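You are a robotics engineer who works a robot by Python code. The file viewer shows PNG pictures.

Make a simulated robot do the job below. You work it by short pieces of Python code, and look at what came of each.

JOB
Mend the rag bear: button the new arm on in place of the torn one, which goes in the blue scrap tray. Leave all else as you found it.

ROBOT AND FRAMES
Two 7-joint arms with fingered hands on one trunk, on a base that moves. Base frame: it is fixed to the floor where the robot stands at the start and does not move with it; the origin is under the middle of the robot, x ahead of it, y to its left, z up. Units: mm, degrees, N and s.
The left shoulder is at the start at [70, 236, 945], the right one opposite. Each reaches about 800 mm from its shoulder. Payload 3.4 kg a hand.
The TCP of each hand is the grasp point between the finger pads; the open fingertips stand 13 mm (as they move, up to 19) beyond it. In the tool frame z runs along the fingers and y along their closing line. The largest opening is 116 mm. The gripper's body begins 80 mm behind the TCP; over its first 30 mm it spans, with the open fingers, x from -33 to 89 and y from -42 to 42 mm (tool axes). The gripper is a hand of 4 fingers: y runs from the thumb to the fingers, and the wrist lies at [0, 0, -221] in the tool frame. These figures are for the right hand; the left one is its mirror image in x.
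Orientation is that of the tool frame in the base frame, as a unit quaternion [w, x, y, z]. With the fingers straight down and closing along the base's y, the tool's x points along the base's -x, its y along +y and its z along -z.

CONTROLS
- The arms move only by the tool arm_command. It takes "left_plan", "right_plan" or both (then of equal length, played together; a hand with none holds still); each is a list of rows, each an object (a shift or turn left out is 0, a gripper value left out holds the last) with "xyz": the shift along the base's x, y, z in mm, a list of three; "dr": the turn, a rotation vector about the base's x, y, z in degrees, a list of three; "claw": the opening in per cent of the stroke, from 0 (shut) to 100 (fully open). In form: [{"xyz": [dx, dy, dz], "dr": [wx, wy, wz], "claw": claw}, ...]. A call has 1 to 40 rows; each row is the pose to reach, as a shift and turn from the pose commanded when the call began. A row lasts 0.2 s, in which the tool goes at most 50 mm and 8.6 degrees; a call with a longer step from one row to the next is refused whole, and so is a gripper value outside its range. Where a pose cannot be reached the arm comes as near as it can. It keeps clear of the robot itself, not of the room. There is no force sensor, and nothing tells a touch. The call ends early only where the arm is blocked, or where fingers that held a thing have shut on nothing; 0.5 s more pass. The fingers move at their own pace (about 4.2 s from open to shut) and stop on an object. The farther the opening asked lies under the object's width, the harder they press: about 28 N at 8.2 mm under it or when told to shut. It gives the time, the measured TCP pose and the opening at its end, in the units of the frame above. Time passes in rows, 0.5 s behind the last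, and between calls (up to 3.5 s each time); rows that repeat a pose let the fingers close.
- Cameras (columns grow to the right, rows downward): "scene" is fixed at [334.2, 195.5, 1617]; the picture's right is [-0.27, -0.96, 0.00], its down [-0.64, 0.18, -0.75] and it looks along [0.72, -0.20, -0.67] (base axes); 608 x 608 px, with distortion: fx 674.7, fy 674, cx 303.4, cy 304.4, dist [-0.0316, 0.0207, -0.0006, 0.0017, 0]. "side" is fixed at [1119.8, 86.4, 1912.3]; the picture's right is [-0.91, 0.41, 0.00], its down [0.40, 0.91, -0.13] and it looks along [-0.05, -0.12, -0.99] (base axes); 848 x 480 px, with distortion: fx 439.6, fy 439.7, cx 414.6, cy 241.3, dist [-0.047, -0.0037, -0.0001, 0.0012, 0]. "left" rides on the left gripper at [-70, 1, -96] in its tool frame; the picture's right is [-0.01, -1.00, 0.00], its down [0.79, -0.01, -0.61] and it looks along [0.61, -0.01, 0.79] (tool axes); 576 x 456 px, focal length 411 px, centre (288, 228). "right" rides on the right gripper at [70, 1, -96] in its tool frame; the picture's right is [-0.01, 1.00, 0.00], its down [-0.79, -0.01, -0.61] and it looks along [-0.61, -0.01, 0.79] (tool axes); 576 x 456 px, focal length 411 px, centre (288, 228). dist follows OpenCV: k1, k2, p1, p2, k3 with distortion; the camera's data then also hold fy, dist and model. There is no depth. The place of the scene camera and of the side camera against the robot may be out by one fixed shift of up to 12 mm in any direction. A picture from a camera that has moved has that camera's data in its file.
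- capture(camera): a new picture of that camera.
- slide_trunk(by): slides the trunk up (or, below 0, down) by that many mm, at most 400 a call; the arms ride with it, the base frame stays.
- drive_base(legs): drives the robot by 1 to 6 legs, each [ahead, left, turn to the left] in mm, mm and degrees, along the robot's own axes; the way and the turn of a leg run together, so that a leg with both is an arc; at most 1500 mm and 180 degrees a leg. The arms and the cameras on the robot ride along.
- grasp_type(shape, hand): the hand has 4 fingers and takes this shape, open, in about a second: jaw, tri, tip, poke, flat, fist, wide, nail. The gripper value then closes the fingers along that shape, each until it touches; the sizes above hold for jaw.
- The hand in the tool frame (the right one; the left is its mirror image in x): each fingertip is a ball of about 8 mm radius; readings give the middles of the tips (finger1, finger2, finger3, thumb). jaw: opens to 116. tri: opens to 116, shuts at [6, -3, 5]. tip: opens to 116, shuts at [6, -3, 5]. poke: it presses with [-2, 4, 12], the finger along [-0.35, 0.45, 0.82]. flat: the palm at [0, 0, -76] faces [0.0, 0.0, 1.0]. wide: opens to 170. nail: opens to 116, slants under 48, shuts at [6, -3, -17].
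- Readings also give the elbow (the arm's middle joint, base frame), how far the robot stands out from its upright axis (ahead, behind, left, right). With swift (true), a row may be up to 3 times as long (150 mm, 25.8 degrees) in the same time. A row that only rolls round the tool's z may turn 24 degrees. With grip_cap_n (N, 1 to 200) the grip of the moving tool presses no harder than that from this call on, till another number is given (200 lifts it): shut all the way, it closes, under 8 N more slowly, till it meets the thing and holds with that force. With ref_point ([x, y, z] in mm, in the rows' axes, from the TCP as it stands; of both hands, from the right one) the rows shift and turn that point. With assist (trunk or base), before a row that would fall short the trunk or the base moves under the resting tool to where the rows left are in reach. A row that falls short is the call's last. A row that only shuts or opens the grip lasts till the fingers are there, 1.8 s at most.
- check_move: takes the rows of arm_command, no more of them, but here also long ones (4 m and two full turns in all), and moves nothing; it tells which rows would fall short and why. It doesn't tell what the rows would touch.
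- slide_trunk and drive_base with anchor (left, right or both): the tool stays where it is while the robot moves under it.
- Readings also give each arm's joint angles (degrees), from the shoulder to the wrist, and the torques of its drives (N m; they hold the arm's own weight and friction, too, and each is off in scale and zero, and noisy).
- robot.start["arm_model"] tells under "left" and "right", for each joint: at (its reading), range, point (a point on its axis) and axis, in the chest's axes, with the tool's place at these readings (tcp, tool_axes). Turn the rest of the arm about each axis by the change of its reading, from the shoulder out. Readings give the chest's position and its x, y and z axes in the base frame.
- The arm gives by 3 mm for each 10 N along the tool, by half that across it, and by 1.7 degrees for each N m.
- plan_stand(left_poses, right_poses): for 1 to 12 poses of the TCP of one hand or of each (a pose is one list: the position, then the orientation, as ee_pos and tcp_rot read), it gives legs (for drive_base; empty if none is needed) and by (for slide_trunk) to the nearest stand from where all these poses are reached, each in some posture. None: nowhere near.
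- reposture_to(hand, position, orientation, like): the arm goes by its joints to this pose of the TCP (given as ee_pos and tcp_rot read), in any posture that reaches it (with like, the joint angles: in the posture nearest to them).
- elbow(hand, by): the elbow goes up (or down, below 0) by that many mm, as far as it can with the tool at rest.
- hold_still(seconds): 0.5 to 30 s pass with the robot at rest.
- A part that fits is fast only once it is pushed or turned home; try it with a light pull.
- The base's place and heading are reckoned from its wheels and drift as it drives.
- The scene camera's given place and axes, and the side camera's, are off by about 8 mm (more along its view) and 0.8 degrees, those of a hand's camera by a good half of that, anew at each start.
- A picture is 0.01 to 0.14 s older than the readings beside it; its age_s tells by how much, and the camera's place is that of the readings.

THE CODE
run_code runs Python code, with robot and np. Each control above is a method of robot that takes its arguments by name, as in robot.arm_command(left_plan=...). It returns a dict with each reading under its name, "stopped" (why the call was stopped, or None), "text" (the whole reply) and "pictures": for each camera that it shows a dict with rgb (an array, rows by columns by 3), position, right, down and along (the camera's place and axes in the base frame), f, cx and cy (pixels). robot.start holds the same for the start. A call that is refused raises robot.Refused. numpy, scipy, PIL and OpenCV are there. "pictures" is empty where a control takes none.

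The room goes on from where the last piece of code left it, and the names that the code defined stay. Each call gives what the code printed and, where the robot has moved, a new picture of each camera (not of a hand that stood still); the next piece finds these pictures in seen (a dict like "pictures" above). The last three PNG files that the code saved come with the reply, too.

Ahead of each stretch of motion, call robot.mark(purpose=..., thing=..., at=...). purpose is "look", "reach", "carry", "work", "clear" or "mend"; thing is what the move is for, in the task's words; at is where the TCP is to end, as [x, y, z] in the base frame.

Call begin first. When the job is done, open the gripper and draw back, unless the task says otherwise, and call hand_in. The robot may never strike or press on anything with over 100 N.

Request:
begin()

```text
The code runs in /workdir/runs/start0.
t: 0.0
left_ee_pos: [552.1, 198.9, 989.9]
left_tcp_rot: [0.001, 0.0, 1.0, 0.0]
left_grip_width: 116.0
left_shape: jaw
left_fingertips: [[-18.3, 66.6, 5.0], [19.1, 65.6, 5.0], [19.4, -65.7, 5.6], [-18.5, -66.1, 5.4]]
left_joint angles: [119.8, 22.0, -91.4, 49.0, -74.7, 115.2, -59.9]
left_joint torques: [13.53, -0.51, 2.62, -1.61, 0.01, -0.06, 0.17]
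left_elbow: [298.1, 313.8, 1078.6]
right_ee_pos: [469.1, -197.7, 936.0]
right_tcp_rot: [-0.001, 0.0, 1.0, 0.0]
right_grip_width: 116.0
right_shape: jaw
right_fingertips: [[18.8, 66.2, 5.3], [-19.0, 66.0, 4.9], [-19.4, -65.9, 4.5], [19.2, -65.9, 5.3]]
right_joint angles: [108.5, 41.6, -76.6, 89.4, -75.2, 115.2, 142.8]
right_joint torques: [11.29, -0.8, 5.18, -1.09, -0.02, 0.09, 0.05]
right_elbow: [278.6, -395.2, 1025.0]
trunk travel left (down, up): [-452.0, 488.0]
robot x, y, heading: [-4.0, -0.2, 0.4]
stands out: [647.0, 263.0, 374.0, 468.0]
chest position: [2.6, 0.5, 945.4]
chest axes: [[1.0, 0.0, -0.0032], [0.0, 1.0, 0.0002], [0.0032, -0.0002, 1.0]]
at 0 s; pictures: scene, right, left, side
```

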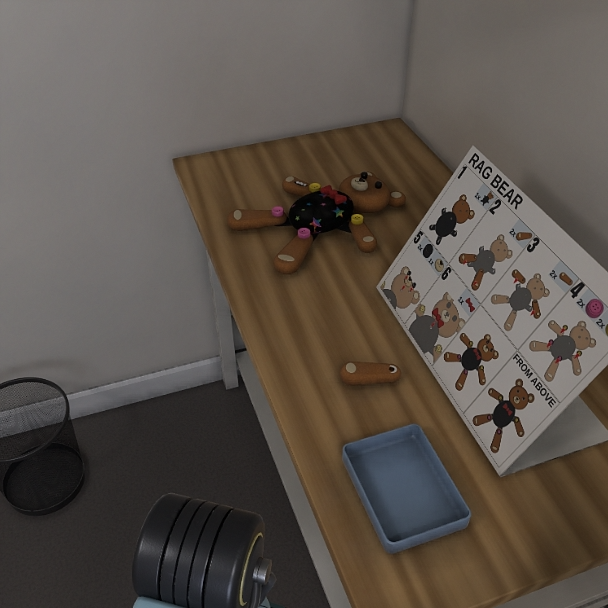

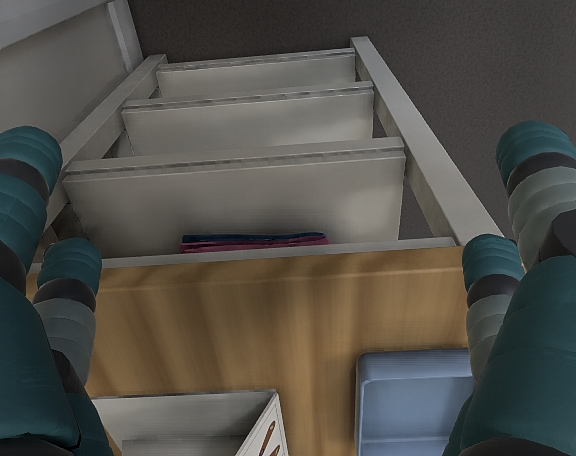

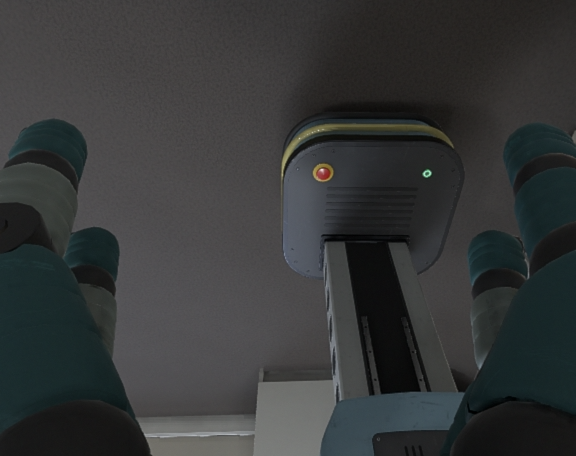

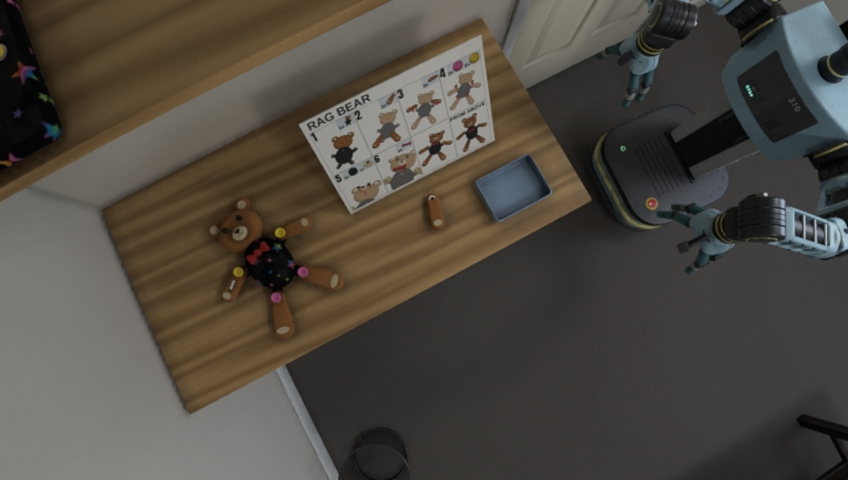

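```python
from PIL import Image
import cv2, json
P=robot.start['pictures']
for k,v in robot.start.items():
    if k not in('pictures','text'): print(k,v)
for c,p in P.items():
    print(c,{k:(v if k!='rgb' else v.shape) for k,v in p.items()})
def crop(p,box,s,name):
    im=Image.fromarray(np.asarray(p['rgb']).astype(np.uint8)).crop(box)
    im=im.resize((im.width*s,im.height*s),Image.LANCZOS); im.save(name)
crop(P['scene'],(215,150,415,290),6,'a.png')
crop(P['scene'],(370,135,608,485),4,'b.png')
crop(P['side'],(195,185,355,345),7,'c.png')
```

```text
stopped None
t 0.0
left_ee_pos [552.1, 198.9, 989.9]
left_tcp_rot [0.001, 0.0, 1.0, 0.0]
left_grip_width 116.0
left_shape jaw
left_fingertips [[-18.3, 66.6, 5.0], [19.1, 65.6, 5.0], [19.4, -65.7, 5.6], [-18.5, -66.1, 5.4]]
left_joint angles [119.8, 22.0, -91.4, 49.0, -74.7, 115.2, -59.9]
left_joint torques [13.53, -0.51, 2.62, -1.61, 0.01, -0.06, 0.17]
left_elbow [298.1, 313.8, 1078.6]
right_ee_pos [469.1, -197.7, 936.0]
right_tcp_rot [-0.001, 0.0, 1.0, 0.0]
right_grip_width 116.0
right_shape jaw
right_fingertips [[18.8, 66.2, 5.3], [-19.0, 66.0, 4.9], [-19.4, -65.9, 4.5], [19.2, -65.9, 5.3]]
right_joint angles [108.5, 41.6, -76.6, 89.4, -75.2, 115.2, 142.8]
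right_joint torques [11.29, -0.8, 5.18, -1.09, -0.02, 0.09, 0.05]
right_elbow [278.6, -395.2, 1025.0]
trunk travel left (down, up) [-452.0, 488.0]
robot x, y, heading [-4.0, -0.2, 0.4]
stands out [647.0, 263.0, 374.0, 468.0]
chest position [2.6, 0.5, 945.4]
chest axes [[1.0, 0.0, -0.0032], [0.0, 1.0, 0.0002], [0.0032, -0.0002, 1.0]]
arm_model {'left': {'at': [119.85, 21.98, -91.35, 48.99, -74.73, 115.21, -59.86], 'range': [[-66.0, 170.0], [-23.0, 147.0], [-147.0, 147.0], [2.0, 144.0], [-164.0, 164.0], [-115.0, 115.0], [-172.0, 172.0]], 'point': [[67.0, 169.4, 0.3], [67.0, 236.3, 0.3], [132.9, 267.0, 38.3], [296.2, 312.1, 132.0], [383.0, 293.5, 180.7], [544.0, 199.8, 269.5], [544.3, 199.8, 214.5]], 'axis': [[0.0, -1.0, 0.0002], [-0.5005, 0.0002, 0.8658], [-0.8029, -0.3743, -0.464], [0.4927, 0.0217, -0.8699], [-0.7801, 0.454, -0.4305], [0.5018, 0.865, 0.0029], [-0.0058, 0.0, 1.0]], 'slides': [False, False, False, False, False, False, False], 'tcp': [545.3, 199.8, 48.1], 'tool_axes': [[-1.0, -0.0003, -0.0058], [-0.0003, 1.0, 0.0], [0.0058, 0.0, -1.0]]}, 'right': {'at': [108.51, 41.61, -76.6, 89.43, -75.18, 115.22, 142.8], 'range': [[-66.0, 170.0], [-23.0, 147.0], [-147.0, 147.0], [2.0, 144.0], [-164.0, 164.0], [-115.0, 115.0], [-172.0, 172.0]], 'point': [[67.0, -169.0, 0.3], [67.0, -235.9, 0.4], [125.1, -290.4, 20.0], [276.1, -396.6, 78.2], [349.1, -345.9, 126.5], [461.5, -197.1, 215.0], [461.8, -197.1, 160.0]], 'axis': [[0.0, -1.0, 0.0002], [0.3204, -0.0002, -0.9473], [0.7083, -0.664, 0.2397], [-0.4575, -0.1732, 0.8722], [0.5446, 0.7208, 0.4288], [-0.7966, 0.6045, -0.0046], [0.0054, -0.0004, -1.0]], 'slides': [False, False, False, False, False, False, False], 'tcp': [462.7, -197.2, -6.4], 'tool_axes': [[-1.0, -0.0002, -0.0054], [-0.0002, 1.0, -0.0004], [0.0054, -0.0004, -1.0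]]}}
scene {'position': array([ 334.2,  195.5, 1617. ]), 'right': array([-0.2729, -0.9621,  0.    ]), 'down': array([-0.6398,  0.1815, -0.7468]), 'along': array([ 0.7185, -0.2038, -0.6651]), 'f': 674.7, 'cx': 303.4, 'cy': 304.4, 'fy': 674.0, 'dist': array([-0.0316,  0.0207, -0.0006,  0.0017,  0.    ]), 'model': 'radial', 'age_s': 0.12, 'rgb': (608, 608, 3)}
right {'position': array([ 398.2, -197.6, 1031.8]), 'right': array([9.2e-03, 1.0e+00, 7.0e-04]), 'down': array([ 0.796 , -0.0077,  0.6053]), 'along': array([ 0.6052, -0.0051, -0.7961]), 'f': 411.0, 'cx': 288.0, 'cy': 228.0, 'age_s': 0.114, 'rgb': (456, 576, 3)}
left {'position': array([ 620.6,  199.9, 1085.2]), 'right': array([ 8.4e-03, -1.0e+00, -8.0e-04]), 'down': array([-0.7946, -0.0072,  0.6071]), 'along': array([-0.6071, -0.0044, -0.7946]), 'f': 411.0, 'cx': 288.0, 'cy': 228.0, 'age_s': 0.112, 'rgb': (456, 576, 3)}
side {'position': array([1119.8,   86.4, 1912.3]), 'right': array([-0.9137,  0.4065,  0.    ]), 'down': array([ 0.403 ,  0.9059, -0.13  ]), 'along': array([-0.0528, -0.1187, -0.9915]), 'f': 439.6, 'cx': 414.6, 'cy': 241.3, 'fy': 439.7, 'dist': array([-0.047 , -0.0037, -0.0001,  0.0012,  0.    ]), 'model': 'radial', 'age_s': 0.098, 'rgb': (480, 848, 3)}
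at 0 s; pictures: a.png, b.png, c.png
```

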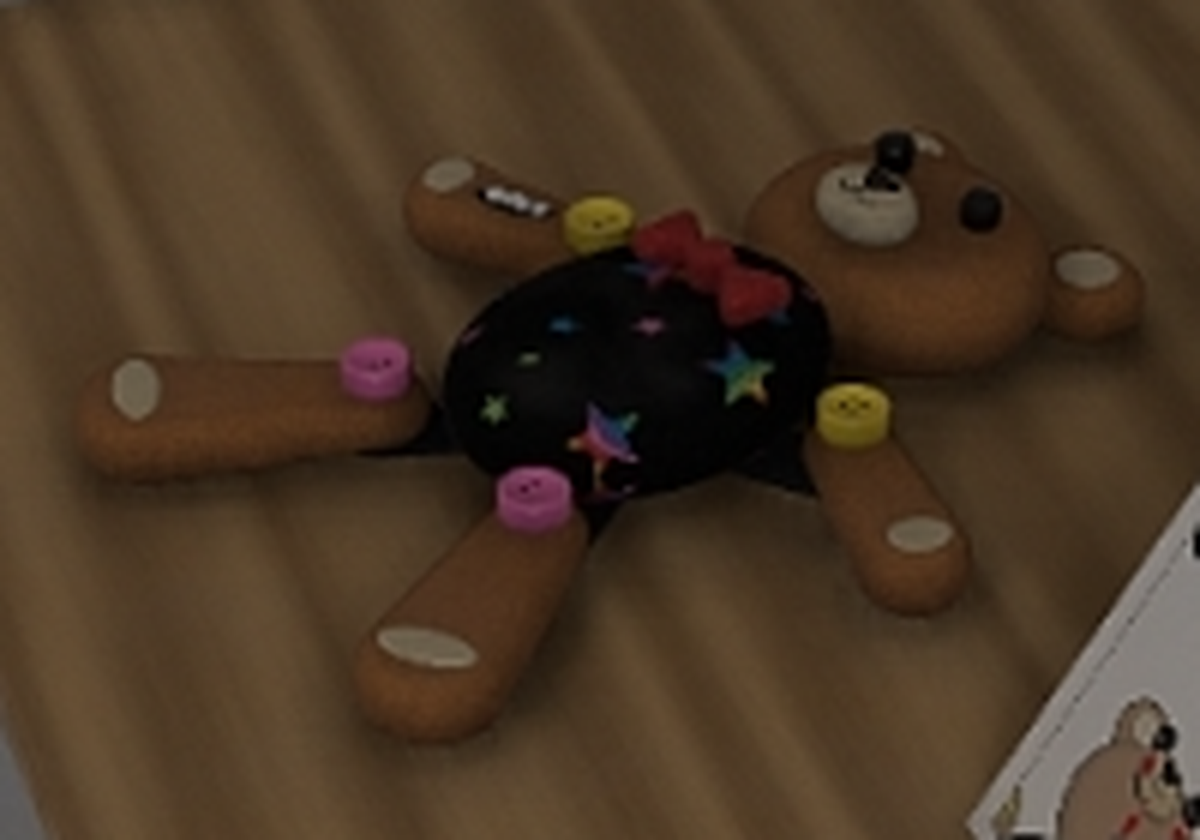

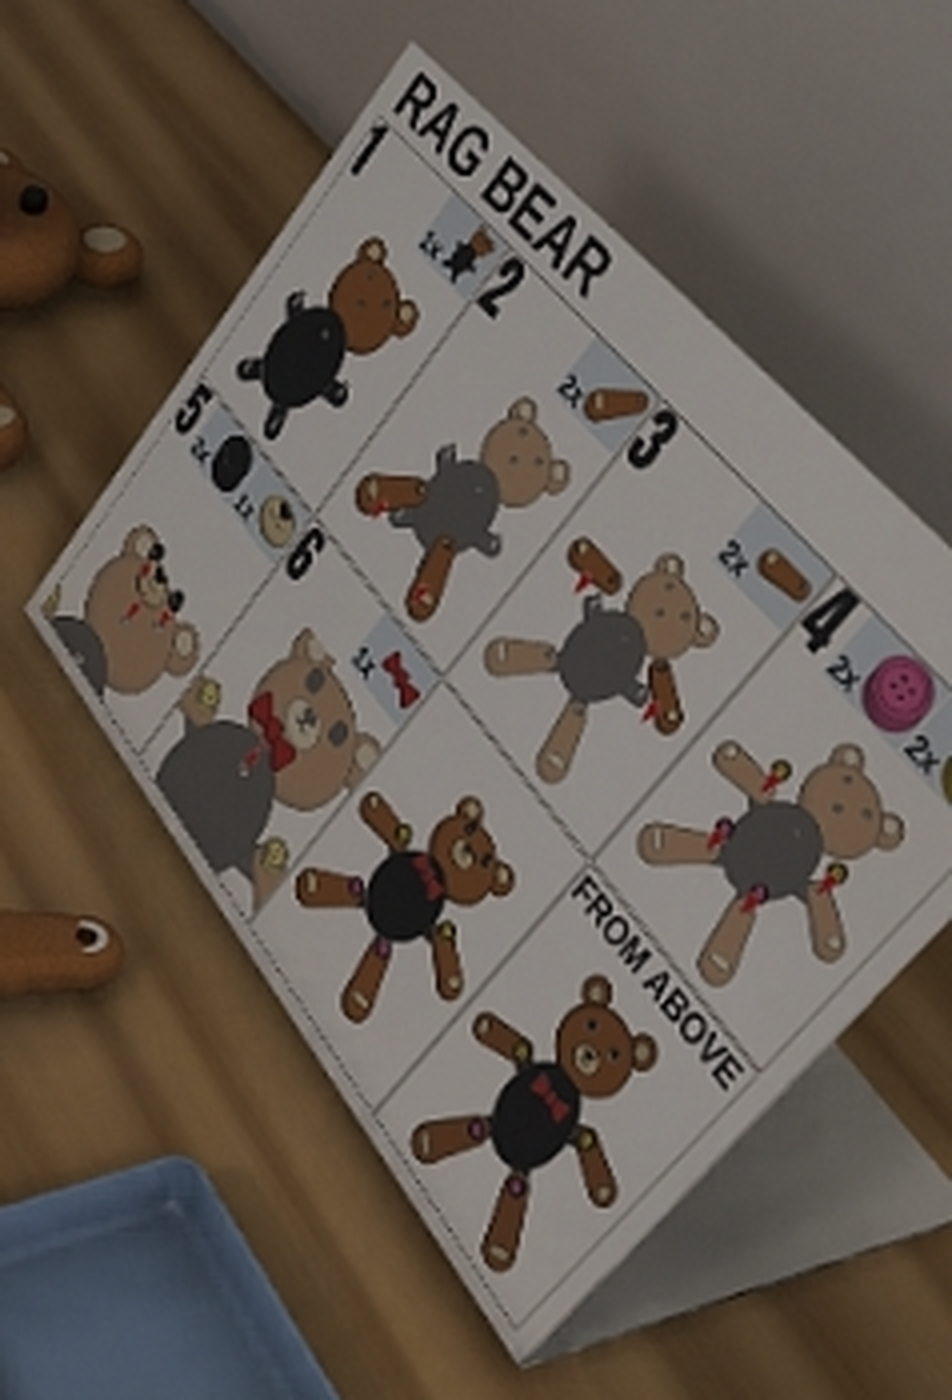

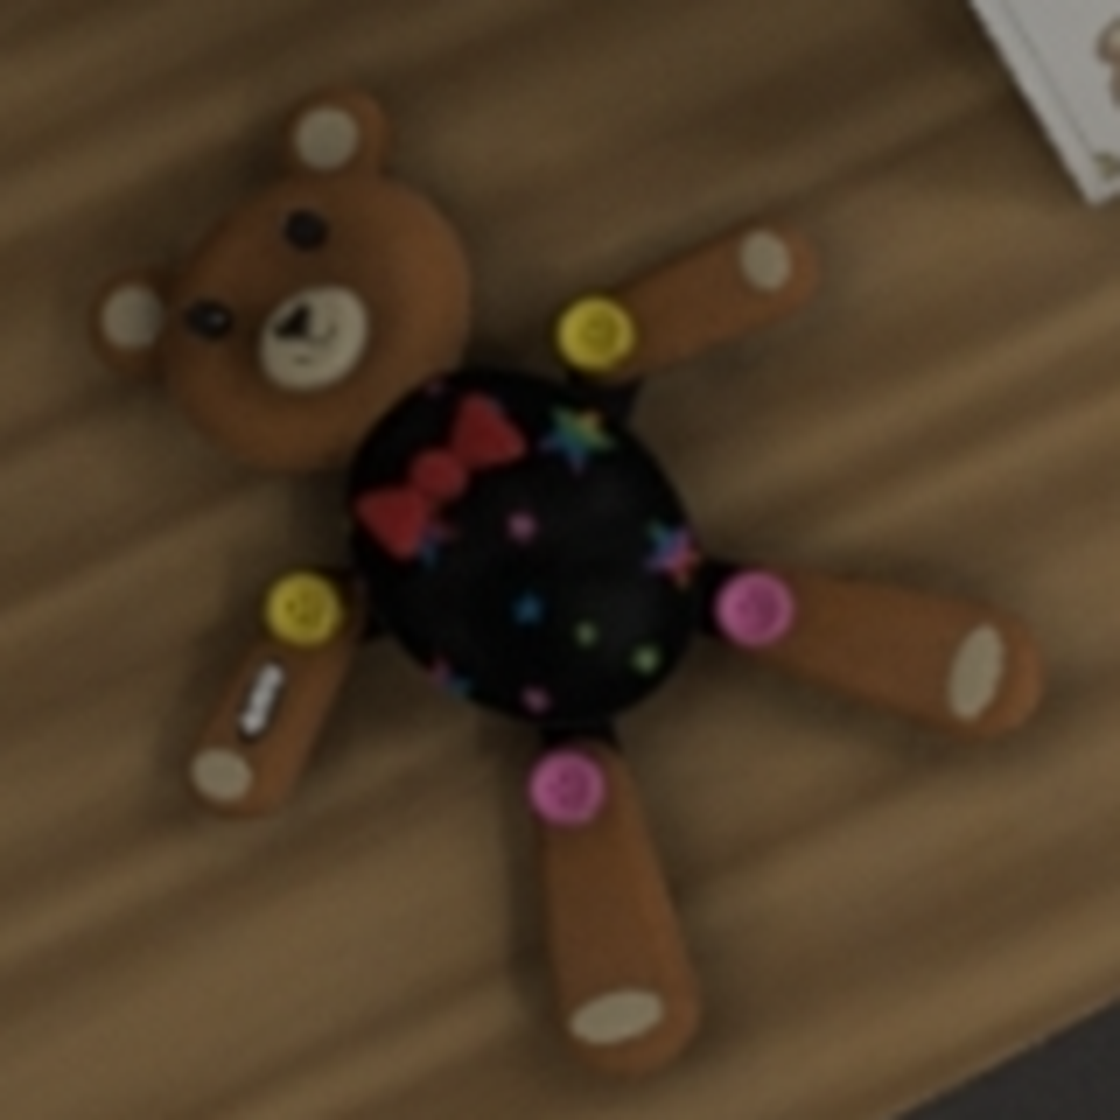

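```python
def ray(p,uv):
    K=np.array([[p['f'],0,p['cx']],[0,p.get('fy',p['f']),p['cy']],[0,0,1.]])
    d=np.array(p.get('dist',np.zeros(5)),float)
    n=cv2.undistortPoints(np.array([[uv]],float),K,d)[0,0]
    v=n[0]*np.array(p['right'])+n[1]*np.array(p['down'])+np.array(p['along'])
    return np.array(p['position'],float),v/np.linalg.norm(v)
def tri(*obs):
    A=np.zeros((3,3));b=np.zeros(3);R=[]
    for p,uv in obs:
        o,v=ray(p,uv);M=np.eye(3)-np.outer(v,v);A+=M;b+=M@o;R.append((o,M))
    x=np.linalg.solve(A,b)
    return x,[float(np.linalg.norm(M@(x-o))) for o,M in R]
def onz(p,uv,z):
    o,v=ray(p,uv);return o+v*(z-o[2])/v[2]
def proj(p,X):
    X=np.atleast_2d(np.array(X,float))-np.array(p['position'])
    c=np.stack([X@np.array(p['right']),X@np.array(p['down']),X@np.array(p['along'])],1)
    K=np.array([[p['f'],0,p['cx']],[0,p.get('fy',p['f']),p['cy']],[0,0,1.]])
    d=np.array(p.get('dist',np.zeros(5)),float)
    return cv2.projectPoints(c,np.zeros(3),np.zeros(3),K,d)[0][:,0].squeeze()
np.set_printoptions(precision=1,suppress=True)
S=lambda x,y:(215+(x+.5)/6-.5,150+(y+.5)/6-.5)
D=lambda x,y:(195+(x+.5)/7-.5,185+(y+.5)/7-.5)
pts={'btnT':(S(599,216),D(303,608)),'btnO':(S(854,404),D(595,331)),'pinkFar':(S(377,358),D(566,789)),'pinkNear':(S(534,487),D(755,607)),
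'pawT':(S(449,175),D(221,775)),'pawO':(S(919,535),D(765,261)),'footFar':(S(136,389),D(616,1016)),'footNear':(S(427,648),D(976,671)),
'bow':(S(712,258),D(437,474)),'ear':(S(1088,269),D(325,137)),'eye':(S(981,206),D(305,229)),
'hole':((392,369),(431.5,198)),'newpaw':((351,368),(438,223)),
'tblFarL':((172.5,159),(190,413)),'tblFarR':((401,118),(103,209)),
'tray1':((343,446),(475,181)),'tray2':((418,424),(530,153))}
pts['tray1']=((344,446),(497,221));pts['tray2']=((418,424),(475,181));pts['tray3']=((470,516),(529,154));pts['tray4']=((390,545),(551,193))
pts['signBL']=((377,287),(351,213));pts['signTL']=((473,146),(299,123));pts['signBR']=((500,476),(495,140))
for k,(a,b) in pts.items(): print(k,*tri((P['scene'],a),(P['side'],b)))
for uv in [(591,201),(482,19)]: print(onz(P['side'],uv,750))
print('bin',onz(P['side'],(380,463),280),onz(P['scene'],(10,418),280))
def rect(p,q,name,size=(1400,1000)):
    H=cv2.getPerspectiveTransform(np.float32(q),np.float32([[0,0],[size[0],0],[size[0],size[1]],[0,size[1]]]))
    im=cv2.warpPerspective(np.asarray(p['rgb']),H,size,flags=cv2.INTER_CUBIC)
    Image.fromarray(np.clip(im*1.6,0,255).astype(np.uint8)).save(name)
TL=tri((P['scene'],(473,146)),(P['side'],(299,123)))[0];BL=tri((P['scene'],(377,287)),(P['side'],(351,213)))[0];BR=tri((P['scene'],(500,476)),(P['side'],(495,140)))[0]
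rect(P['scene'],[(473,146),proj(P['scene'],TL+BR-BL),(500,476),(377,287)],'a.png')
crop(P['scene'],(330,345,410,400),12,'b.png')
crop(P['side'],(405,180,465,240),14,'c.png')
```

```text
btnT [1475.8 -146.6  880.6] [4.991164557221395, 4.991164557221268]
btnO [1350.2 -194.9  876.7] [4.94338052260495, 4.943380522605047]
pinkFar [1416.7  -53.8  877.9] [4.651146257482974, 4.65114625748283]
pinkNear [1335.5  -84.5  876. ] [4.275251001325949, 4.275251001325954]
pawT [1523.8 -106.3  875.6] [4.982583263586334, 4.982583263586341]
pawO [1288.9 -195.8  867.6] [4.729976737955035, 4.729976737954941]
footFar [1431.7   22.9  870.5] [3.870926449744866, 3.8709264497449367]
footNear [1276.7  -34.7  866.7] [3.7494568419571173, 3.749456841957118]
bow [1411.6 -165.8  899.3] [5.048532011721391, 5.048532011721445]
ear [1413.3 -300.2  870.3] [5.955345123421043, 5.9553451234209795]
eye [1424.  -264.   894.9] [5.684388137689182, 5.684388137689301]
hole [ 980.4 -125.9  850.9] [3.714451276725845, 3.714451276725988]
newpaw [992.6 -62.  859.3] [4.5686842898049935, 4.568684289805063]
tblFarL [1713.8  114.2  854.1] [3.1779605257396932, 3.1779605257396333]
tblFarR [1744.1 -442.1  861.1] [9.741512868105634, 9.741512868105747]
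tray1 [858.9  -7.4 857.2] [3.6098627183546954, 3.6098627183546426]
tray2 [ 865.6 -119.7  858. ] [3.4349300807157035, 3.4349300807156697]
tray3 [ 713.  -126.6  858. ] [2.137584268961857, 2.1375842689619304]
tray4 [705.6 -16.1 854.6] [2.931965104861724, 2.931965104861647]
signBL [1177.1 -174.3  845.1] [4.524281508299695, 4.5242815082997545]
signTL [1187.4 -321.4 1094.6] [3.911140099070708, 3.9111400990709972]
signBR [ 767.7 -200.7  836.6] [3.3640279692509716, 3.364027969250899]
[575.   41.2 750. ]
[ 615.9 -566.9  750. ]
bin [1468.9  567.2  280. ] [1565.5  615.9  280. ]
at 0 s; pictures: a.png, b.png, c.png
```

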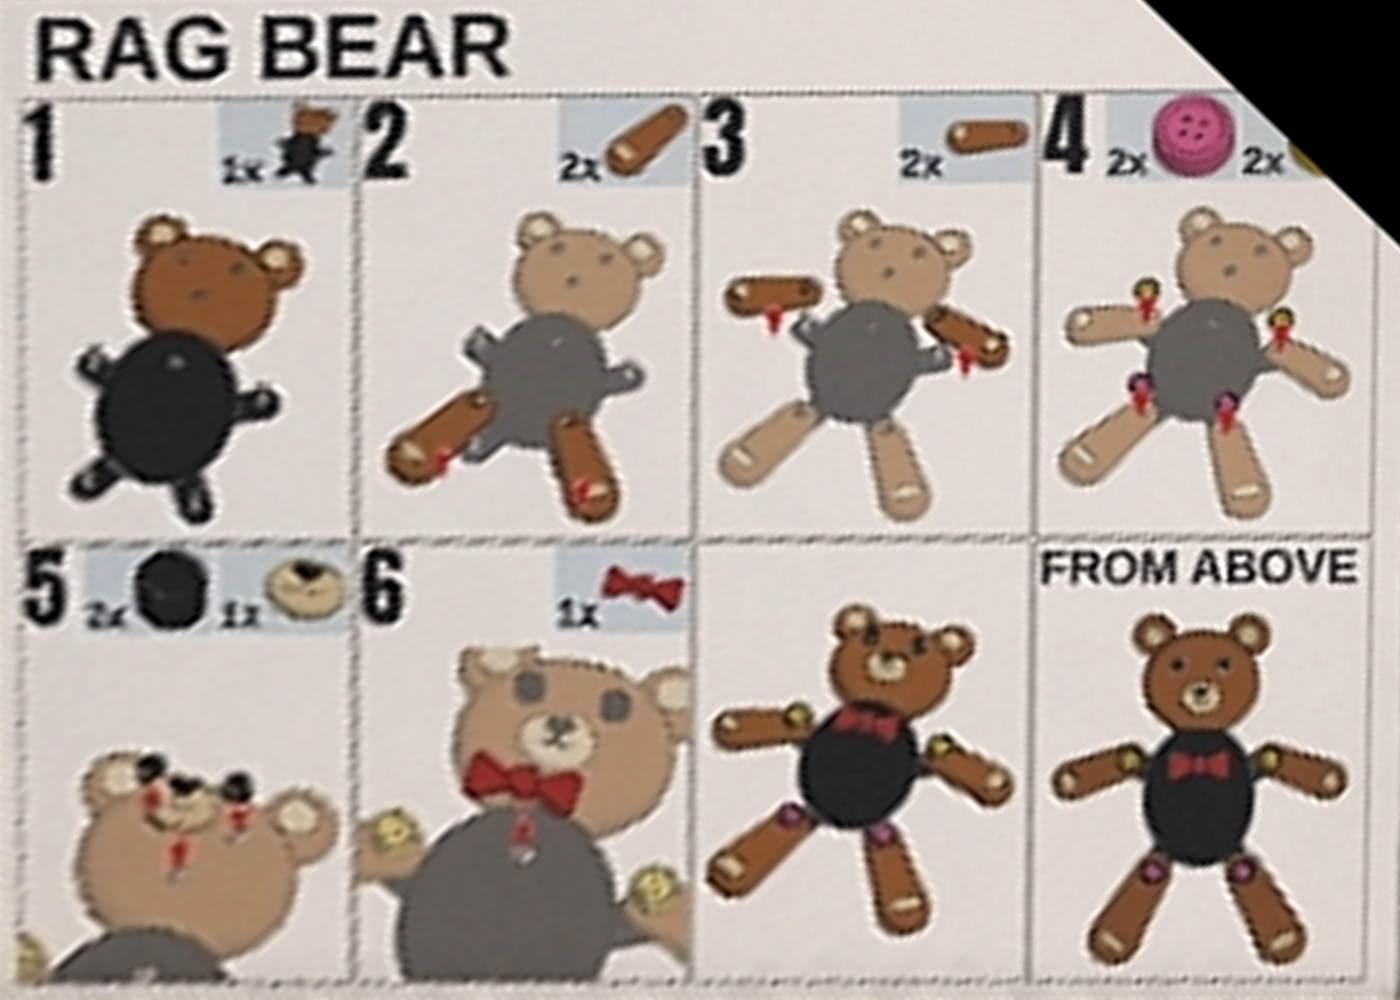

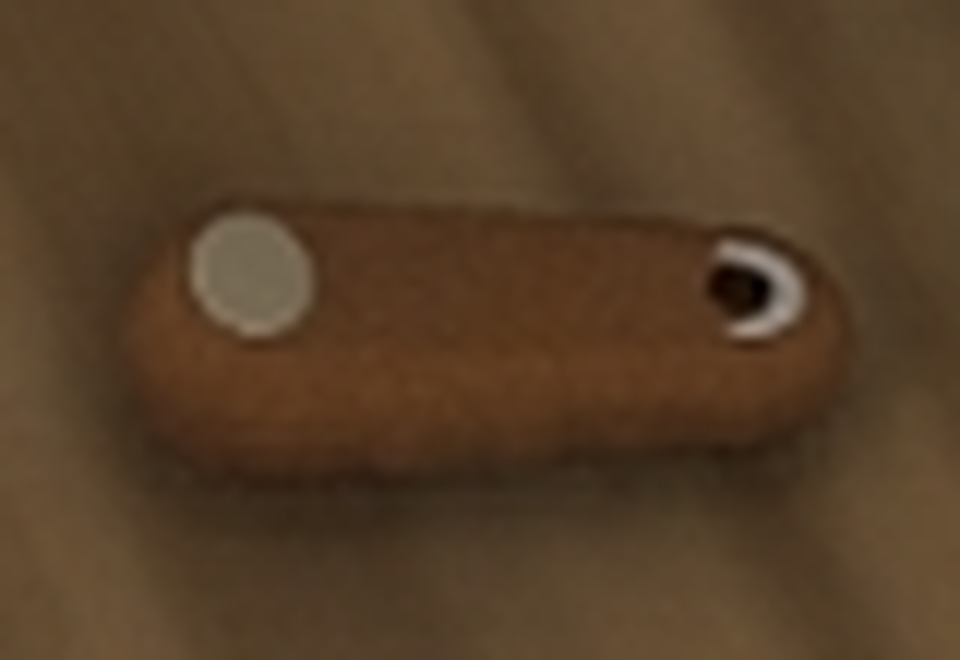

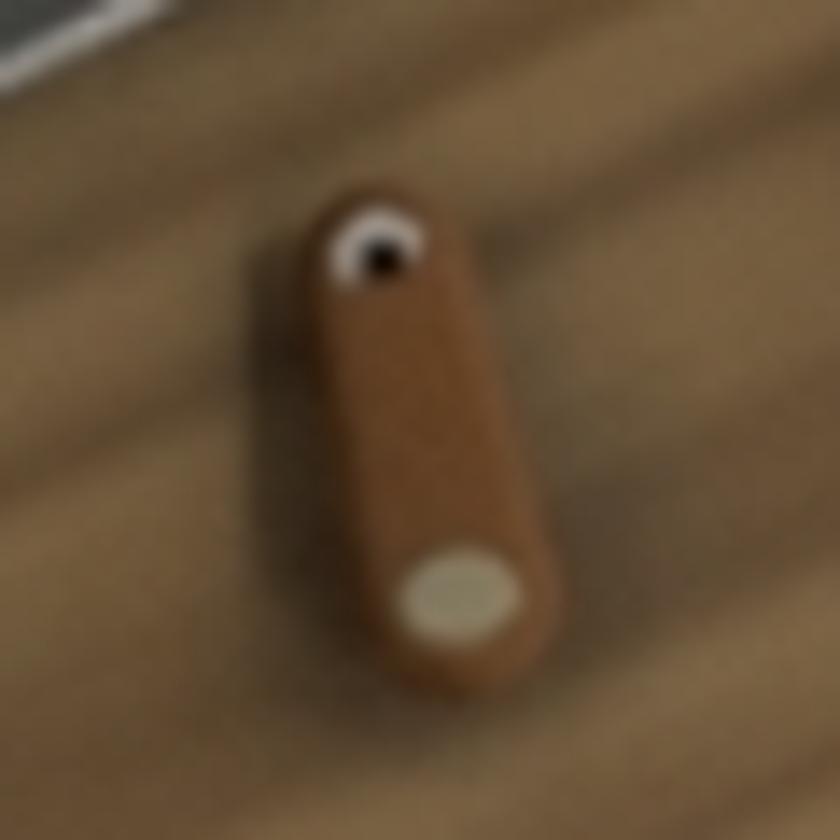

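```python
def crop(p,box,s,name,g=1.0,gam=1.0):
    a=np.asarray(p['rgb']).astype(float)/255
    a=np.clip((a**gam)*g*255,0,255).astype(np.uint8)
    im=Image.fromarray(a).crop(box)
    im=im.resize((im.width*s,im.height*s),Image.BICUBIC); im.save(name)
    return lambda x,y:(box[0]+(x+.5)/s-.5,box[1]+(y+.5)/s-.5)
A=crop(P['side'],(180,330,480,480),4,'a.png',1.6,.7)
B=crop(P['scene'],(0,240,360,608),3,'b.png',1.6,.7)
C=crop(P['side'],(470,0,848,300),3,'c.png',1.4,.7)
```

```text
at 0 s; pictures: a.png, b.png, c.png
```

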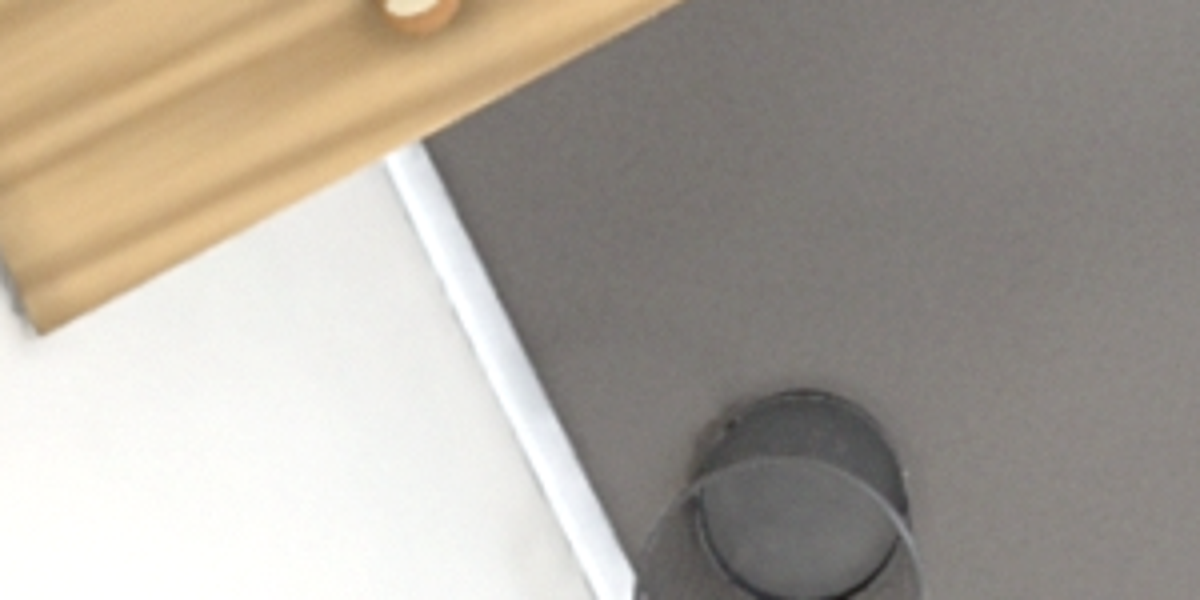

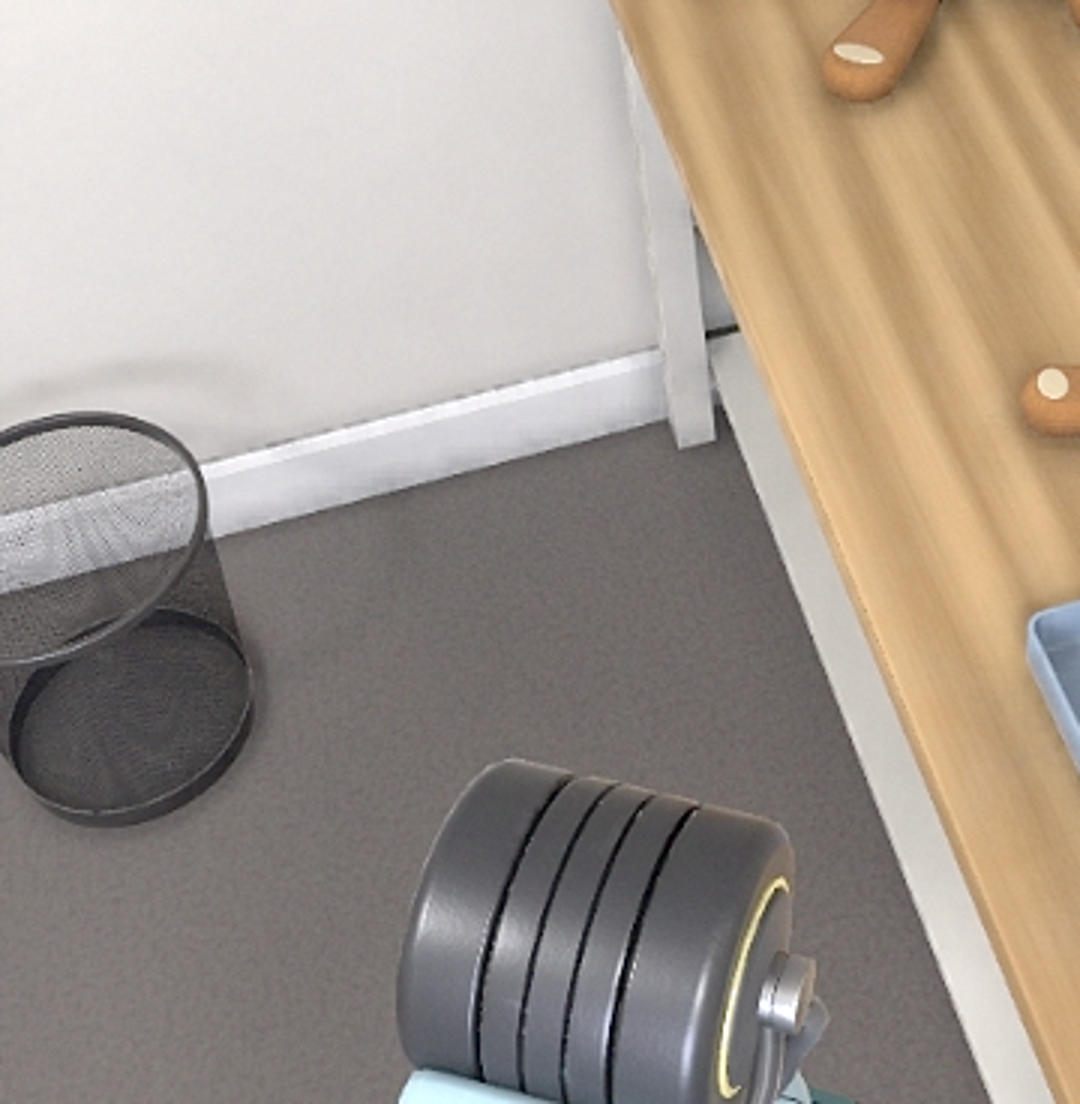

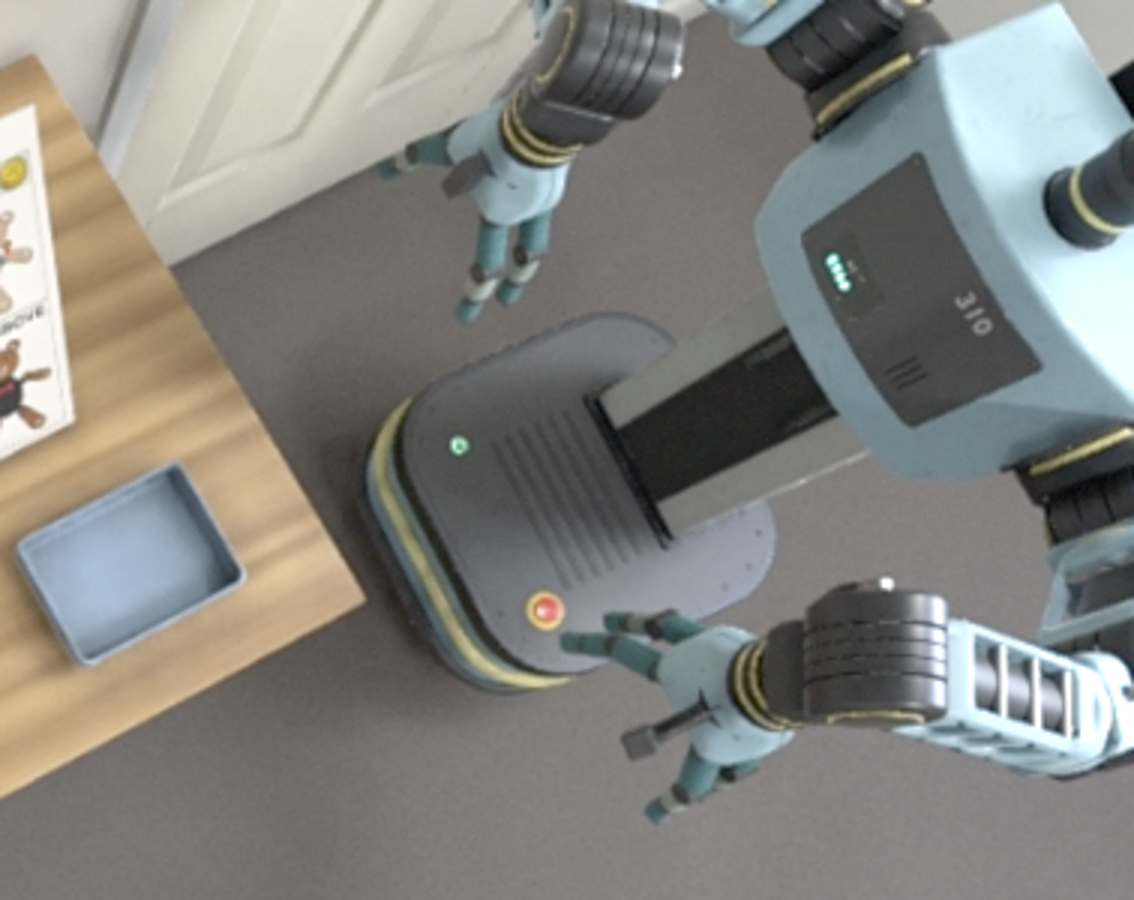

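```python
print('estop',*tri((P['side'],C(545,609)),(P['left'],(323,172.5))))
print('led',*tri((P['side'],C(459,446)),(P['left'],(427,173.5))))
for uv in [(366,480),(385,560),(430,640),(470,685),(510,693),(560,686),(385,420)]:
    print([onz(P['side'],C(*uv),z) for z in (50,150,250)])
for uv in [(400,450),(480,630),(540,672),(720,612),(775,540),(610,313),(450,370)]:
    print('top',[onz(P['side'],C(*uv),z) for z in (280,320)])
print('bin bottom',*tri((P['side'],A(802,497)),(P['scene'],B(130,712))))
print('bin rim',*tri((P['side'],A(780,603)),(P['scene'],B(52,538))))
for uv in [(205,500),(90,415),(15,663),(150,607)]: print(onz(P['scene'],B(*uv),300))
for uv in [(637,590),(780,458),(922,590)]: print(onz(P['side'],A(*uv),300))
print('wall',onz(P['scene'],B(215,538),0),onz(P['scene'],B(665,420),0),onz(P['side'],A(425,142),0),onz(P['side'],A(635,575),0))
print('leg',onz(P['scene'],B(680,448),0),onz(P['scene'],B(716,440),0))
print('tblcorner',onz(P['side'],C(365,600),830),onz(P['side'],C(35,55),830),onz(P['side'],(190,413),830),onz(P['scene'],(172.5,159),830),onz(P['scene'],B(1078,1104),830))
print('tray',*tri((P['right'],(360,356)),(P['scene'],(470,516))),*tri((P['right'],(360,356)),(P['side'],(529,154))))
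print('sign',*tri((P['right'],(277,390)),(P['scene'],(500,476))),*tri((P['right'],(277,390)),(P['side'],(495,140))))
print('edge',onz(P['right'],(110,268),830),onz(P['right'],(460,247),830))
for z in (1300,1400,1500,1600): print('shelf',onz(P['side'],(0,200),z),onz(P['side'],(390,0),z))
```

```text
estop [193.1 123.6 350.2] [8.012931927819848, 8.012931927819855]
led [ 162.3 -110.2  296.6] [7.729355233877673, 7.7293552338777385]
[array([ 158.5, -151. ,   50. ]), array([ 210.1, -138.2,  150. ]), array([ 261.7, -125.5,  250. ])]
[array([188.4, -31.9,  50. ]), array([238.4, -25.6, 150. ]), array([288.4, -19.2, 250. ])]
[array([182.4, 100.6,  50. ]), array([232.7,  99.9, 150. ]), array([283. ,  99.1, 250. ])]
[array([159.1, 183.2,  50. ]), array([210.6, 178. , 150. ]), array([262.2, 172.8, 250. ])]
[array([110.5, 217.5,  50. ]), array([164.7, 210.5, 150. ]), array([218.9, 203.5, 250. ])]
[array([ 37.7, 238.6,  50. ]), array([ 95.8, 230.4, 150. ]), array([153.9, 222.3, 250. ])]
[array([  89.6, -221.7,   50. ]), array([ 144.9, -205.1,  150. ]), array([ 200.3, -188.6,  250. ])]
top [array([ 217.6, -139.6,  280. ]), array([ 239.7, -134.1,  320. ])]
top [array([232.7, 113.6, 280. ]), array([254.5, 112.9, 320. ])]
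top [array([186.7, 193.3, 280. ]), array([209.5, 190.7, 320. ])]
top [array([-69.9, 220.9, 280. ]), array([-40.7, 217.6, 320. ])]
top [array([-186.5,  167.2,  280. ]), array([-154.5,  165.2,  320. ])]
top [array([-133.4, -195. ,  280. ]), array([-102.7, -188.1,  320. ])]
top [array([ 105.3, -210.1,  280. ]), array([ 130.1, -202.8,  320. ])]
bin bottom [1489.3  580.1  115.8] [3.7683752470149896, 3.768375247014974]
bin rim [1492.2  583.4  353.7] [6.747403444521537, 6.747403444521546]
[1546.7  468.8  300. ]
[1673.   564.5  300. ]
[1417.4  616.9  300. ]
[1444.7  514.2  300. ]
[1616.6  547.6  300. ]
[1456.1  494.6  300. ]
[1387.4  647.9  300. ]
wall [1769.   522.4    0. ] [1803.4   52.4    0. ] [1736.8  120.8    0. ] [1704.9  618.7    0. ]
leg [1760.1   44.5    0. ] [1760.8    5.6    0. ]
tblcorner [610.1  41.6 830. ] [ 651.  -525.3  830. ] [1727.8  118.1  830. ] [1756.5  108.4  830. ] [652.9  37.8 830. ]
tray [ 729.9 -141.   806.1] [11.114559169898692, 11.114559169898737] [ 698.7 -135.6  817.4] [3.014706752604194, 3.0147067526043205]
sign [ 783.2 -216.3  802.2] [5.366428744901423, 5.366428744901435] [ 760.6 -207.9  810.8] [3.6350873527629446, 3.635087352762934]
edge [ 583.9 -317.7  830. ] [567.9 -89.  830. ]
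shelf [1632.1 -297.8 1300. ] [ 969.8 -344.4 1300. ]
shelf [1548.4 -235.  1400. ] [ 994.3 -274.1 1400. ]
shelf [1464.7 -172.3 1500. ] [1018.8 -203.7 1500. ]
shelf [1381.1 -109.5 1600. ] [1043.3 -133.4 1600. ]
at 0 s; pictures: none, as the robot has not moved
```

```python
from scipy.spatial.transform import Rotation as Rot
from scipy.optimize import least_squares
def q2R(q): return Rot.from_quat([q[1],q[2],q[3],q[0]]).as_matrix()
def R2q(R):
    q=Rot.from_matrix(R).as_quat(); return [float(q[3]),float(q[0]),float(q[1]),float(q[2])]
def adj(p,d):
    R=Rot.from_rotvec(np.radians(d[3:])).as_matrix();q=dict(p)
    q['position']=np.array(p['position'])+d[:3]
    for k in('right','down','along'): q[k]=R@np.array(p[k])
    return q
st=robot.start
def tips(r,h): return np.array(r[h+'_ee_pos'])+np.array(r[h+'_fingertips'])@q2R(r[h+'_tcp_rot']).T
for h in('left','right'):
    print(h,tips(st,h),(proj(P['side'],tips(st,h))-[470,0]+.5)*3-.5,proj(P[h],tips(st,h)))
AM=st['arm_model']
def fk(h,q):
    m=AM[h];R=np.eye(3);t=np.zeros(3);pts=[]
    for a0,pt,ax,qi in zip(m['at'],m['point'],m['axis'],q):
        pt=np.array(pt);pts.append(R@pt+t)
        Ri=Rot.from_rotvec(np.radians(qi-a0)*np.array(ax)/np.linalg.norm(ax)).as_matrix()
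        t=t+R@(pt-Ri@pt);R=R@Ri
    return R@np.array(m['tcp'])+t,R@np.array(m['tool_axes']).T,pts
def Rz(a): return Rot.from_euler('z',a,degrees=True).as_matrix()
def down(a):
    x=np.array([np.cos(np.radians(a)),np.sin(np.radians(a)),0]);z=np.array([0,0,-1.]);return np.stack([x,np.cross(z,x),z],1)
def lean(R,az,t):
    # wrist leans toward azimuth az by t degrees
    ax=np.array([-np.sin(np.radians(az)),np.cos(np.radians(az)),0]);return Rot.from_rotvec(ax*np.radians(t)).as_matrix()@R
def ik(h,base,cz,pos,R,q0=None):
    Rb=Rz(base[2]);p=Rb.T@(np.array(pos,float)-[base[0],base[1],cz]);Rt=Rb.T@R
    m=AM[h];lo,hi=np.array(m['range']).T;q0=np.clip(np.array(m['at'] if q0 is None else q0),lo+1,hi-1)
    def f(q):
        a,b,_=fk(h,q);return np.r_[a-p,Rot.from_matrix(b@Rt.T).as_rotvec()*300,0.3*((q-(lo+hi)/2)/((hi-lo)/2))**3]
    s=least_squares(f,q0,bounds=(lo,hi),max_nfev=60)
    el=Rb@fk(h,s.x)[2][3]+[base[0],base[1],cz]
    return s.x,round(float(np.linalg.norm(s.fun[:6])),1),el
for cz in(1100,1200):
  for base in[(1160,375,-86),(1170,395,-75)]:
    print(cz,base)
    print(' L btn',*ik('left',base,cz,(1485,-152,860),down(40)))
    print(' L btn up',*ik('left',base,cz,(1485,-152,960),down(40)))
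    for t in(20,30,40): print(' R belly',t,*ik('right',base,cz,(1395,-125,885),lean(down(140),140,t)))
```

```text
left [[570.4 265.5 984.9]
 [533.  264.5 984.9]
 [532.7 133.2 984.3]
 [570.6 132.8 984.5]] [[638.7 810.7]
 [682.3 788.1]
 [598.  623.8]
 [553.3 643.9]] [[ 41.3 147.7]
 [ 85.8 253.5]
 [490.8 255.7]
 [536.  150.3]]
right [[ 450.3 -131.5  930.7]
 [ 488.1 -131.7  931.1]
 [ 488.5 -263.6  931.5]
 [ 449.9 -263.6  930.7]] [[491.5 298.8]
 [450.6 316. ]
 [373.8 174.6]
 [414.9 158. ]] [[532.8 153.6]
 [492.  258.8]
 [ 89.2 263.5]
 [ 47.4 156.4]]
1100 (1160, 375, -86)
 L btn [  92.7   47.1  -97.7   78.1  -86.9   84.9 -113.3] 0.0 [1595.5  131.  1106.8]
 L btn up [ 107.5   45.4 -102.7   75.8  -78.1   93.2 -114.7] 0.0 [1589.3  133.6 1158.8]
 R belly 20 [ 89.9 -18.2 -91.9  48.8 -96.1  70.  112.4] 0.0 [1059.5   49.5 1099.9]
 R belly 30 [  87.6   -8.8  -91.8   66.2 -107.4   62.   123.4] 0.0 [1017.9   31.6 1089.2]
 R belly 40 [  81.8   -2.2  -89.3   78.  -123.5   57.2  131.9] 0.0 [ 987.1   25.5 1062.6]
1100 (1170, 395, -75)
 L btn [  91.1   18.1  -97.4   49.5  -84.5   85.5 -124. ] 0.0 [1541.3  146.9 1102.6]
 L btn up [ 102.6   16.1 -100.5   45.9  -76.4   93.7 -126. ] 0.0 [1531.4  148.1 1155.2]
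 R belly 20 [ 91.5   3.  -93.8  67.5 -97.4  69.9 121.4] 0.0 [1044.3    7.7 1106.4]
 R belly 30 [  86.7   10.3  -90.3   80.6 -111.5   64.6  129.8] 0.0 [1010.2   -0.6 1085.4]
 R belly 40 [  76.6   15.6  -82.8   90.4 -129.5   63.1  134.4] 0.0 [ 983.5    1.6 1041.9]
1200 (1160, 375, -86)
 L btn [  78.1   44.4  -93.5   72.9  -94.7   76.4 -114.6] 0.0 [1585.4  126.3 1154.9]
 L btn up [  92.7   47.1  -97.7   78.1  -86.9   84.9 -113.3] 0.0 [1595.5  131.  1206.8]
 R belly 20 [ 79.3 -21.3 -99.2  41.8 -99.6  60.3 110.6] 0.0 [1071.4   61.4 1151.4]
 R belly 30 [  74.3  -10.9  -94.1   59.8 -118.3   55.1  122.1] 0.0 [1026.4   44.8 1128. ]
 R belly 40 [  68.    -4.1  -91.1   70.6 -135.6   50.2  130.5] 0.0 [ 994.8   44.4 1099.4]
1200 (1170, 395, -75)
 L btn [  79.3   14.   -95.1   41.   -91.    77.4 -127.4] 0.0 [1521.7  143.1 1148.3]
 L btn up [  91.1   18.1  -97.4   49.5  -84.5   85.5 -124. ] 0.0 [1541.3  146.9 1202.6]
 R belly 20 [  78.9    1.1  -94.8   62.6 -107.7   63.1  120.8] 0.0 [1051.4   15.8 1146.2]
 R belly 30 [  73.3    8.5  -90.7   75.1 -123.6   58.3  129. ] 0.0 [1016.    11.8 1121.8]
 R belly 40 [  65.7   13.8  -86.3   83.7 -140.2   54.   135.1] 0.0 [ 987.9   18.6 1090.8]
at 0 s; pictures: none, as the robot has not moved
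```

```python
obs={k:{'scene':a,'side':b} for k,(a,b) in pts.items()}
obs['tray3']['right']=(361,357);obs['signBR']['right']=(277,390)
obs['estop']={'side':C(545,609),'left':(323,172.5)};obs['led']={'side':C(459,446),'left':(427,173.5)}
obs['binB']={'side':A(802,497),'scene':B(130,712)}
sig={k:0.4 for k in obs}
for k in('tblFarL','tblFarR','tray1','tray2','tray3','tray4','signBL','signTL','signBR','hole','newpaw','estop','led'): sig[k]=1.2
sig['binB']=2;sig['tblFarR']=3
names=list(obs);cams=['scene','side','left','right']
X0=np.array([tri(*[(P[c],uv) for c,uv in obs[k].items()])[0] for k in names])
tl,tr=tips(st,'left'),tips(st,'right')
known=[('side',tl[0],C(657,811),.7),('side',tl[2],C(615,623),.7),('side',tl[3],C(570,643),.7),('side',tr[0],C(509,294),.7),('side',tr[1],C(468,312),.7),('side',tr[2],C(389,169),.7)]
known+=[('left',t,uv,4) for t,uv in zip(tl,[(52,152),(93,253),(496,256),(540,157)])]+[('right',t,uv,4) for t,uv in zip(tr,[(532,154),(490,260),(75,264),(27,159)])]
def f(x):
    d=x[:24].reshape(4,6);X=dict(zip(names,x[24:].reshape(-1,3)));Q={c:adj(P[c],d[i]) for i,c in enumerate(cams)}
    r=[d[:2,:3].ravel()/9,d[:2,3:].ravel()/.6,d[2:,:3].ravel()/3.5,d[2:,3:].ravel()/.35]
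    for k in names:
        for c,uv in obs[k].items(): r.append((proj(Q[c],X[k])-uv)/sig[k])
    for c,t,uv,s in known: r.append((proj(Q[c],t)-uv)/s)
    z=lambda k:X[k][2]
    r.append(np.array([z('btnT')-z('btnO'),z('pinkFar')-z('pinkNear'),z('pawT')-z('pawO'),z('footFar')-z('footNear'),z('tblFarL')-z('tblFarR'),z('tray1')-z('tray2'),z('tray1')-z('tray3'),z('tray1')-z('tray4'),z('signBL')-z('signBR'),(z('signBL')-z('tblFarL')-3)/4,(z('binB')-25)/15,(z('pawT')-z('newpaw')-3)/4]))
    return np.concatenate(r)
s=least_squares(f,np.r_[np.zeros(24),X0.ravel()],loss='soft_l1')
print(s.cost,len(s.fun));DC=dict(zip(cams,s.x[:24].reshape(4,6)));print(DC)
XB=dict(zip(names,s.x[24:].reshape(-1,3)))
for k in names: print(k,XB[k])
Q={c:adj(P[c],DC[c]) for c in cams}
zt=XB['tblFarL'][2]
print('tbl',onz(Q['side'],C(365,600),zt),onz(Q['side'],C(35,55),zt),onz(Q['right'],(110,268),zt),onz(Q['right'],(460,247),zt))
print('bin rim',*tri((Q['side'],A(780,603)),(Q['scene'],B(52,538))))
for uv in [(637,590),(780,458),(922,590)]: print(onz(Q['side'],A(*uv),300))
print('wall',onz(Q['scene'],B(215,538),0),onz(Q['scene'],B(665,420),0),onz(Q['side'],A(425,142),0),onz(Q['side'],A(635,575),0))
print('leg',onz(Q['scene'],B(680,448),0))
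for uv in [(366,480),(385,560),(430,640),(470,685),(510,693),(560,686),(385,420)]:
    print([onz(Q['side'],C(*uv),z) for z in (50,150,250)])
for uv in [(400,450),(480,630),(540,672),(720,612),(775,540),(610,313),(450,370)]:
    print('top',onz(Q['side'],C(*uv),XB['led'][2]))
for uv in [(282,200),(300,150),(370,139),(440,145),(464,175),(295,273),(430,268)]: print('ltop',onz(Q['left'],uv,XB['led'][2]))
for z in (100,150,200,250): print(onz(Q['left'],(370,117),z))
```

```text
14.258786795785312 168
{'scene': array([-8. ,  0.9, -7.8,  0.3,  0.7,  0.3]), 'side': array([-1.7, -1.1, -3.7, -0.1, -0.5,  0.1]), 'left': array([1.4, 1.9, 0.6, 0.1, 0. , 0. ]), 'right': array([ 1.8,  2.5, -3.4,  0.1, -0. , -0.1])}
btnT [1503.2 -154.9  829.5]
btnO [1370.2 -204.6  829.3]
pinkFar [1439.9  -58.   828.8]
pinkNear [1354.5  -89.7  828.8]
pawT [1554.8 -113.3  822. ]
pawO [1305.7 -205.1  821.7]
footFar [1455.6   22.1  820.7]
footNear [1292.6  -37.9  820.6]
bow [1434.8 -174.6  851.4]
ear [1437.4 -314.7  820.6]
eye [1448.4 -276.9  846.2]
hole [ 985.4 -132.8  808.7]
newpaw [997.2 -67.  818.4]
tblFarL [1754.1  118.2  798.7]
tblFarR [1793.9 -468.2  798.7]
tray1 [861.  -11.5 813.4]
tray2 [ 868.5 -127.9  813.6]
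tray3 [ 708.7 -134.4  813. ]
tray4 [702.3 -20.5 813.5]
signBL [1187.4 -181.8  803.5]
signTL [1198.5 -333.2 1061. ]
signBR [ 767.5 -209.2  803.8]
estop [146.1 118.  250.2]
led [ 150.  -121.   256.4]
binB [1520.5  609.    19. ]
tbl [608.   36.6 798.7] [ 650.5 -542.9  798.7] [ 611.1 -331.6  798.7] [593.9 -71.2 798.7]
bin rim [1525.2  611.9  267.9] [3.103839579847852, 3.1038395798478784]
[1628.8  545.2  300. ]
[1468.1  491.5  300. ]
[1398.9  644.1  300. ]
wall [1720.1  532.4    0. ] [1754.    69.4   -0. ] [1753.4  118.2   -0. ] [1720.   616.2    0. ]
leg [1711.8   61.4    0. ]
[array([ 180.8, -155.7,   50. ]), array([ 231.3, -142.7,  150. ]), array([ 281.7, -129.7,  250. ])]
[array([210.2, -37.4,  50. ]), array([259. , -30.8, 150. ]), array([307.9, -24.2, 250. ])]
[array([204. ,  94.3,  50. ]), array([253.2,  93.8, 150. ]), array([302.4,  93.4, 250. ])]
[array([180.9, 176.3,  50. ]), array([231.3, 171.4, 150. ]), array([281.7, 166.5, 250. ])]
[array([132.8, 210.3,  50. ]), array([185.8, 203.5, 150. ]), array([238.8, 196.8, 250. ])]
[array([ 60.9, 230.9,  50. ]), array([117.7, 223.1, 150. ]), array([174.6, 215.3, 250. ])]
[array([ 112.8, -226. ,   50. ]), array([ 166.9, -209.2,  150. ]), array([ 221. , -192.5,  250. ])]
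top [ 225.2 -147.1  256.4]
top [240.  108.  256.4]
top [193.7 188.1 256.4]
top [-62.9 215.1 256.4]
top [-179.2  160.8  256.4]
top [-125.8 -203.1  256.4]
top [ 112.8 -218.1  256.4]
ltop [ 73.2 213.  256.4]
ltop [206.3 173.1 256.4]
ltop [234.1  21.4 256.4]
ltop [ 221.4 -134.3  256.4]
ltop [ 146.6 -207.3  256.4]
ltop [-168.5  177.   256.4]
ltop [-145.6 -192.7  256.4]
[220.3  -4.9 100. ]
[240.7   5.6 150. ]
[261.   16.1 200. ]
[281.4  26.5 250. ]
at 0 s; pictures: none, as the robot has not moved
```

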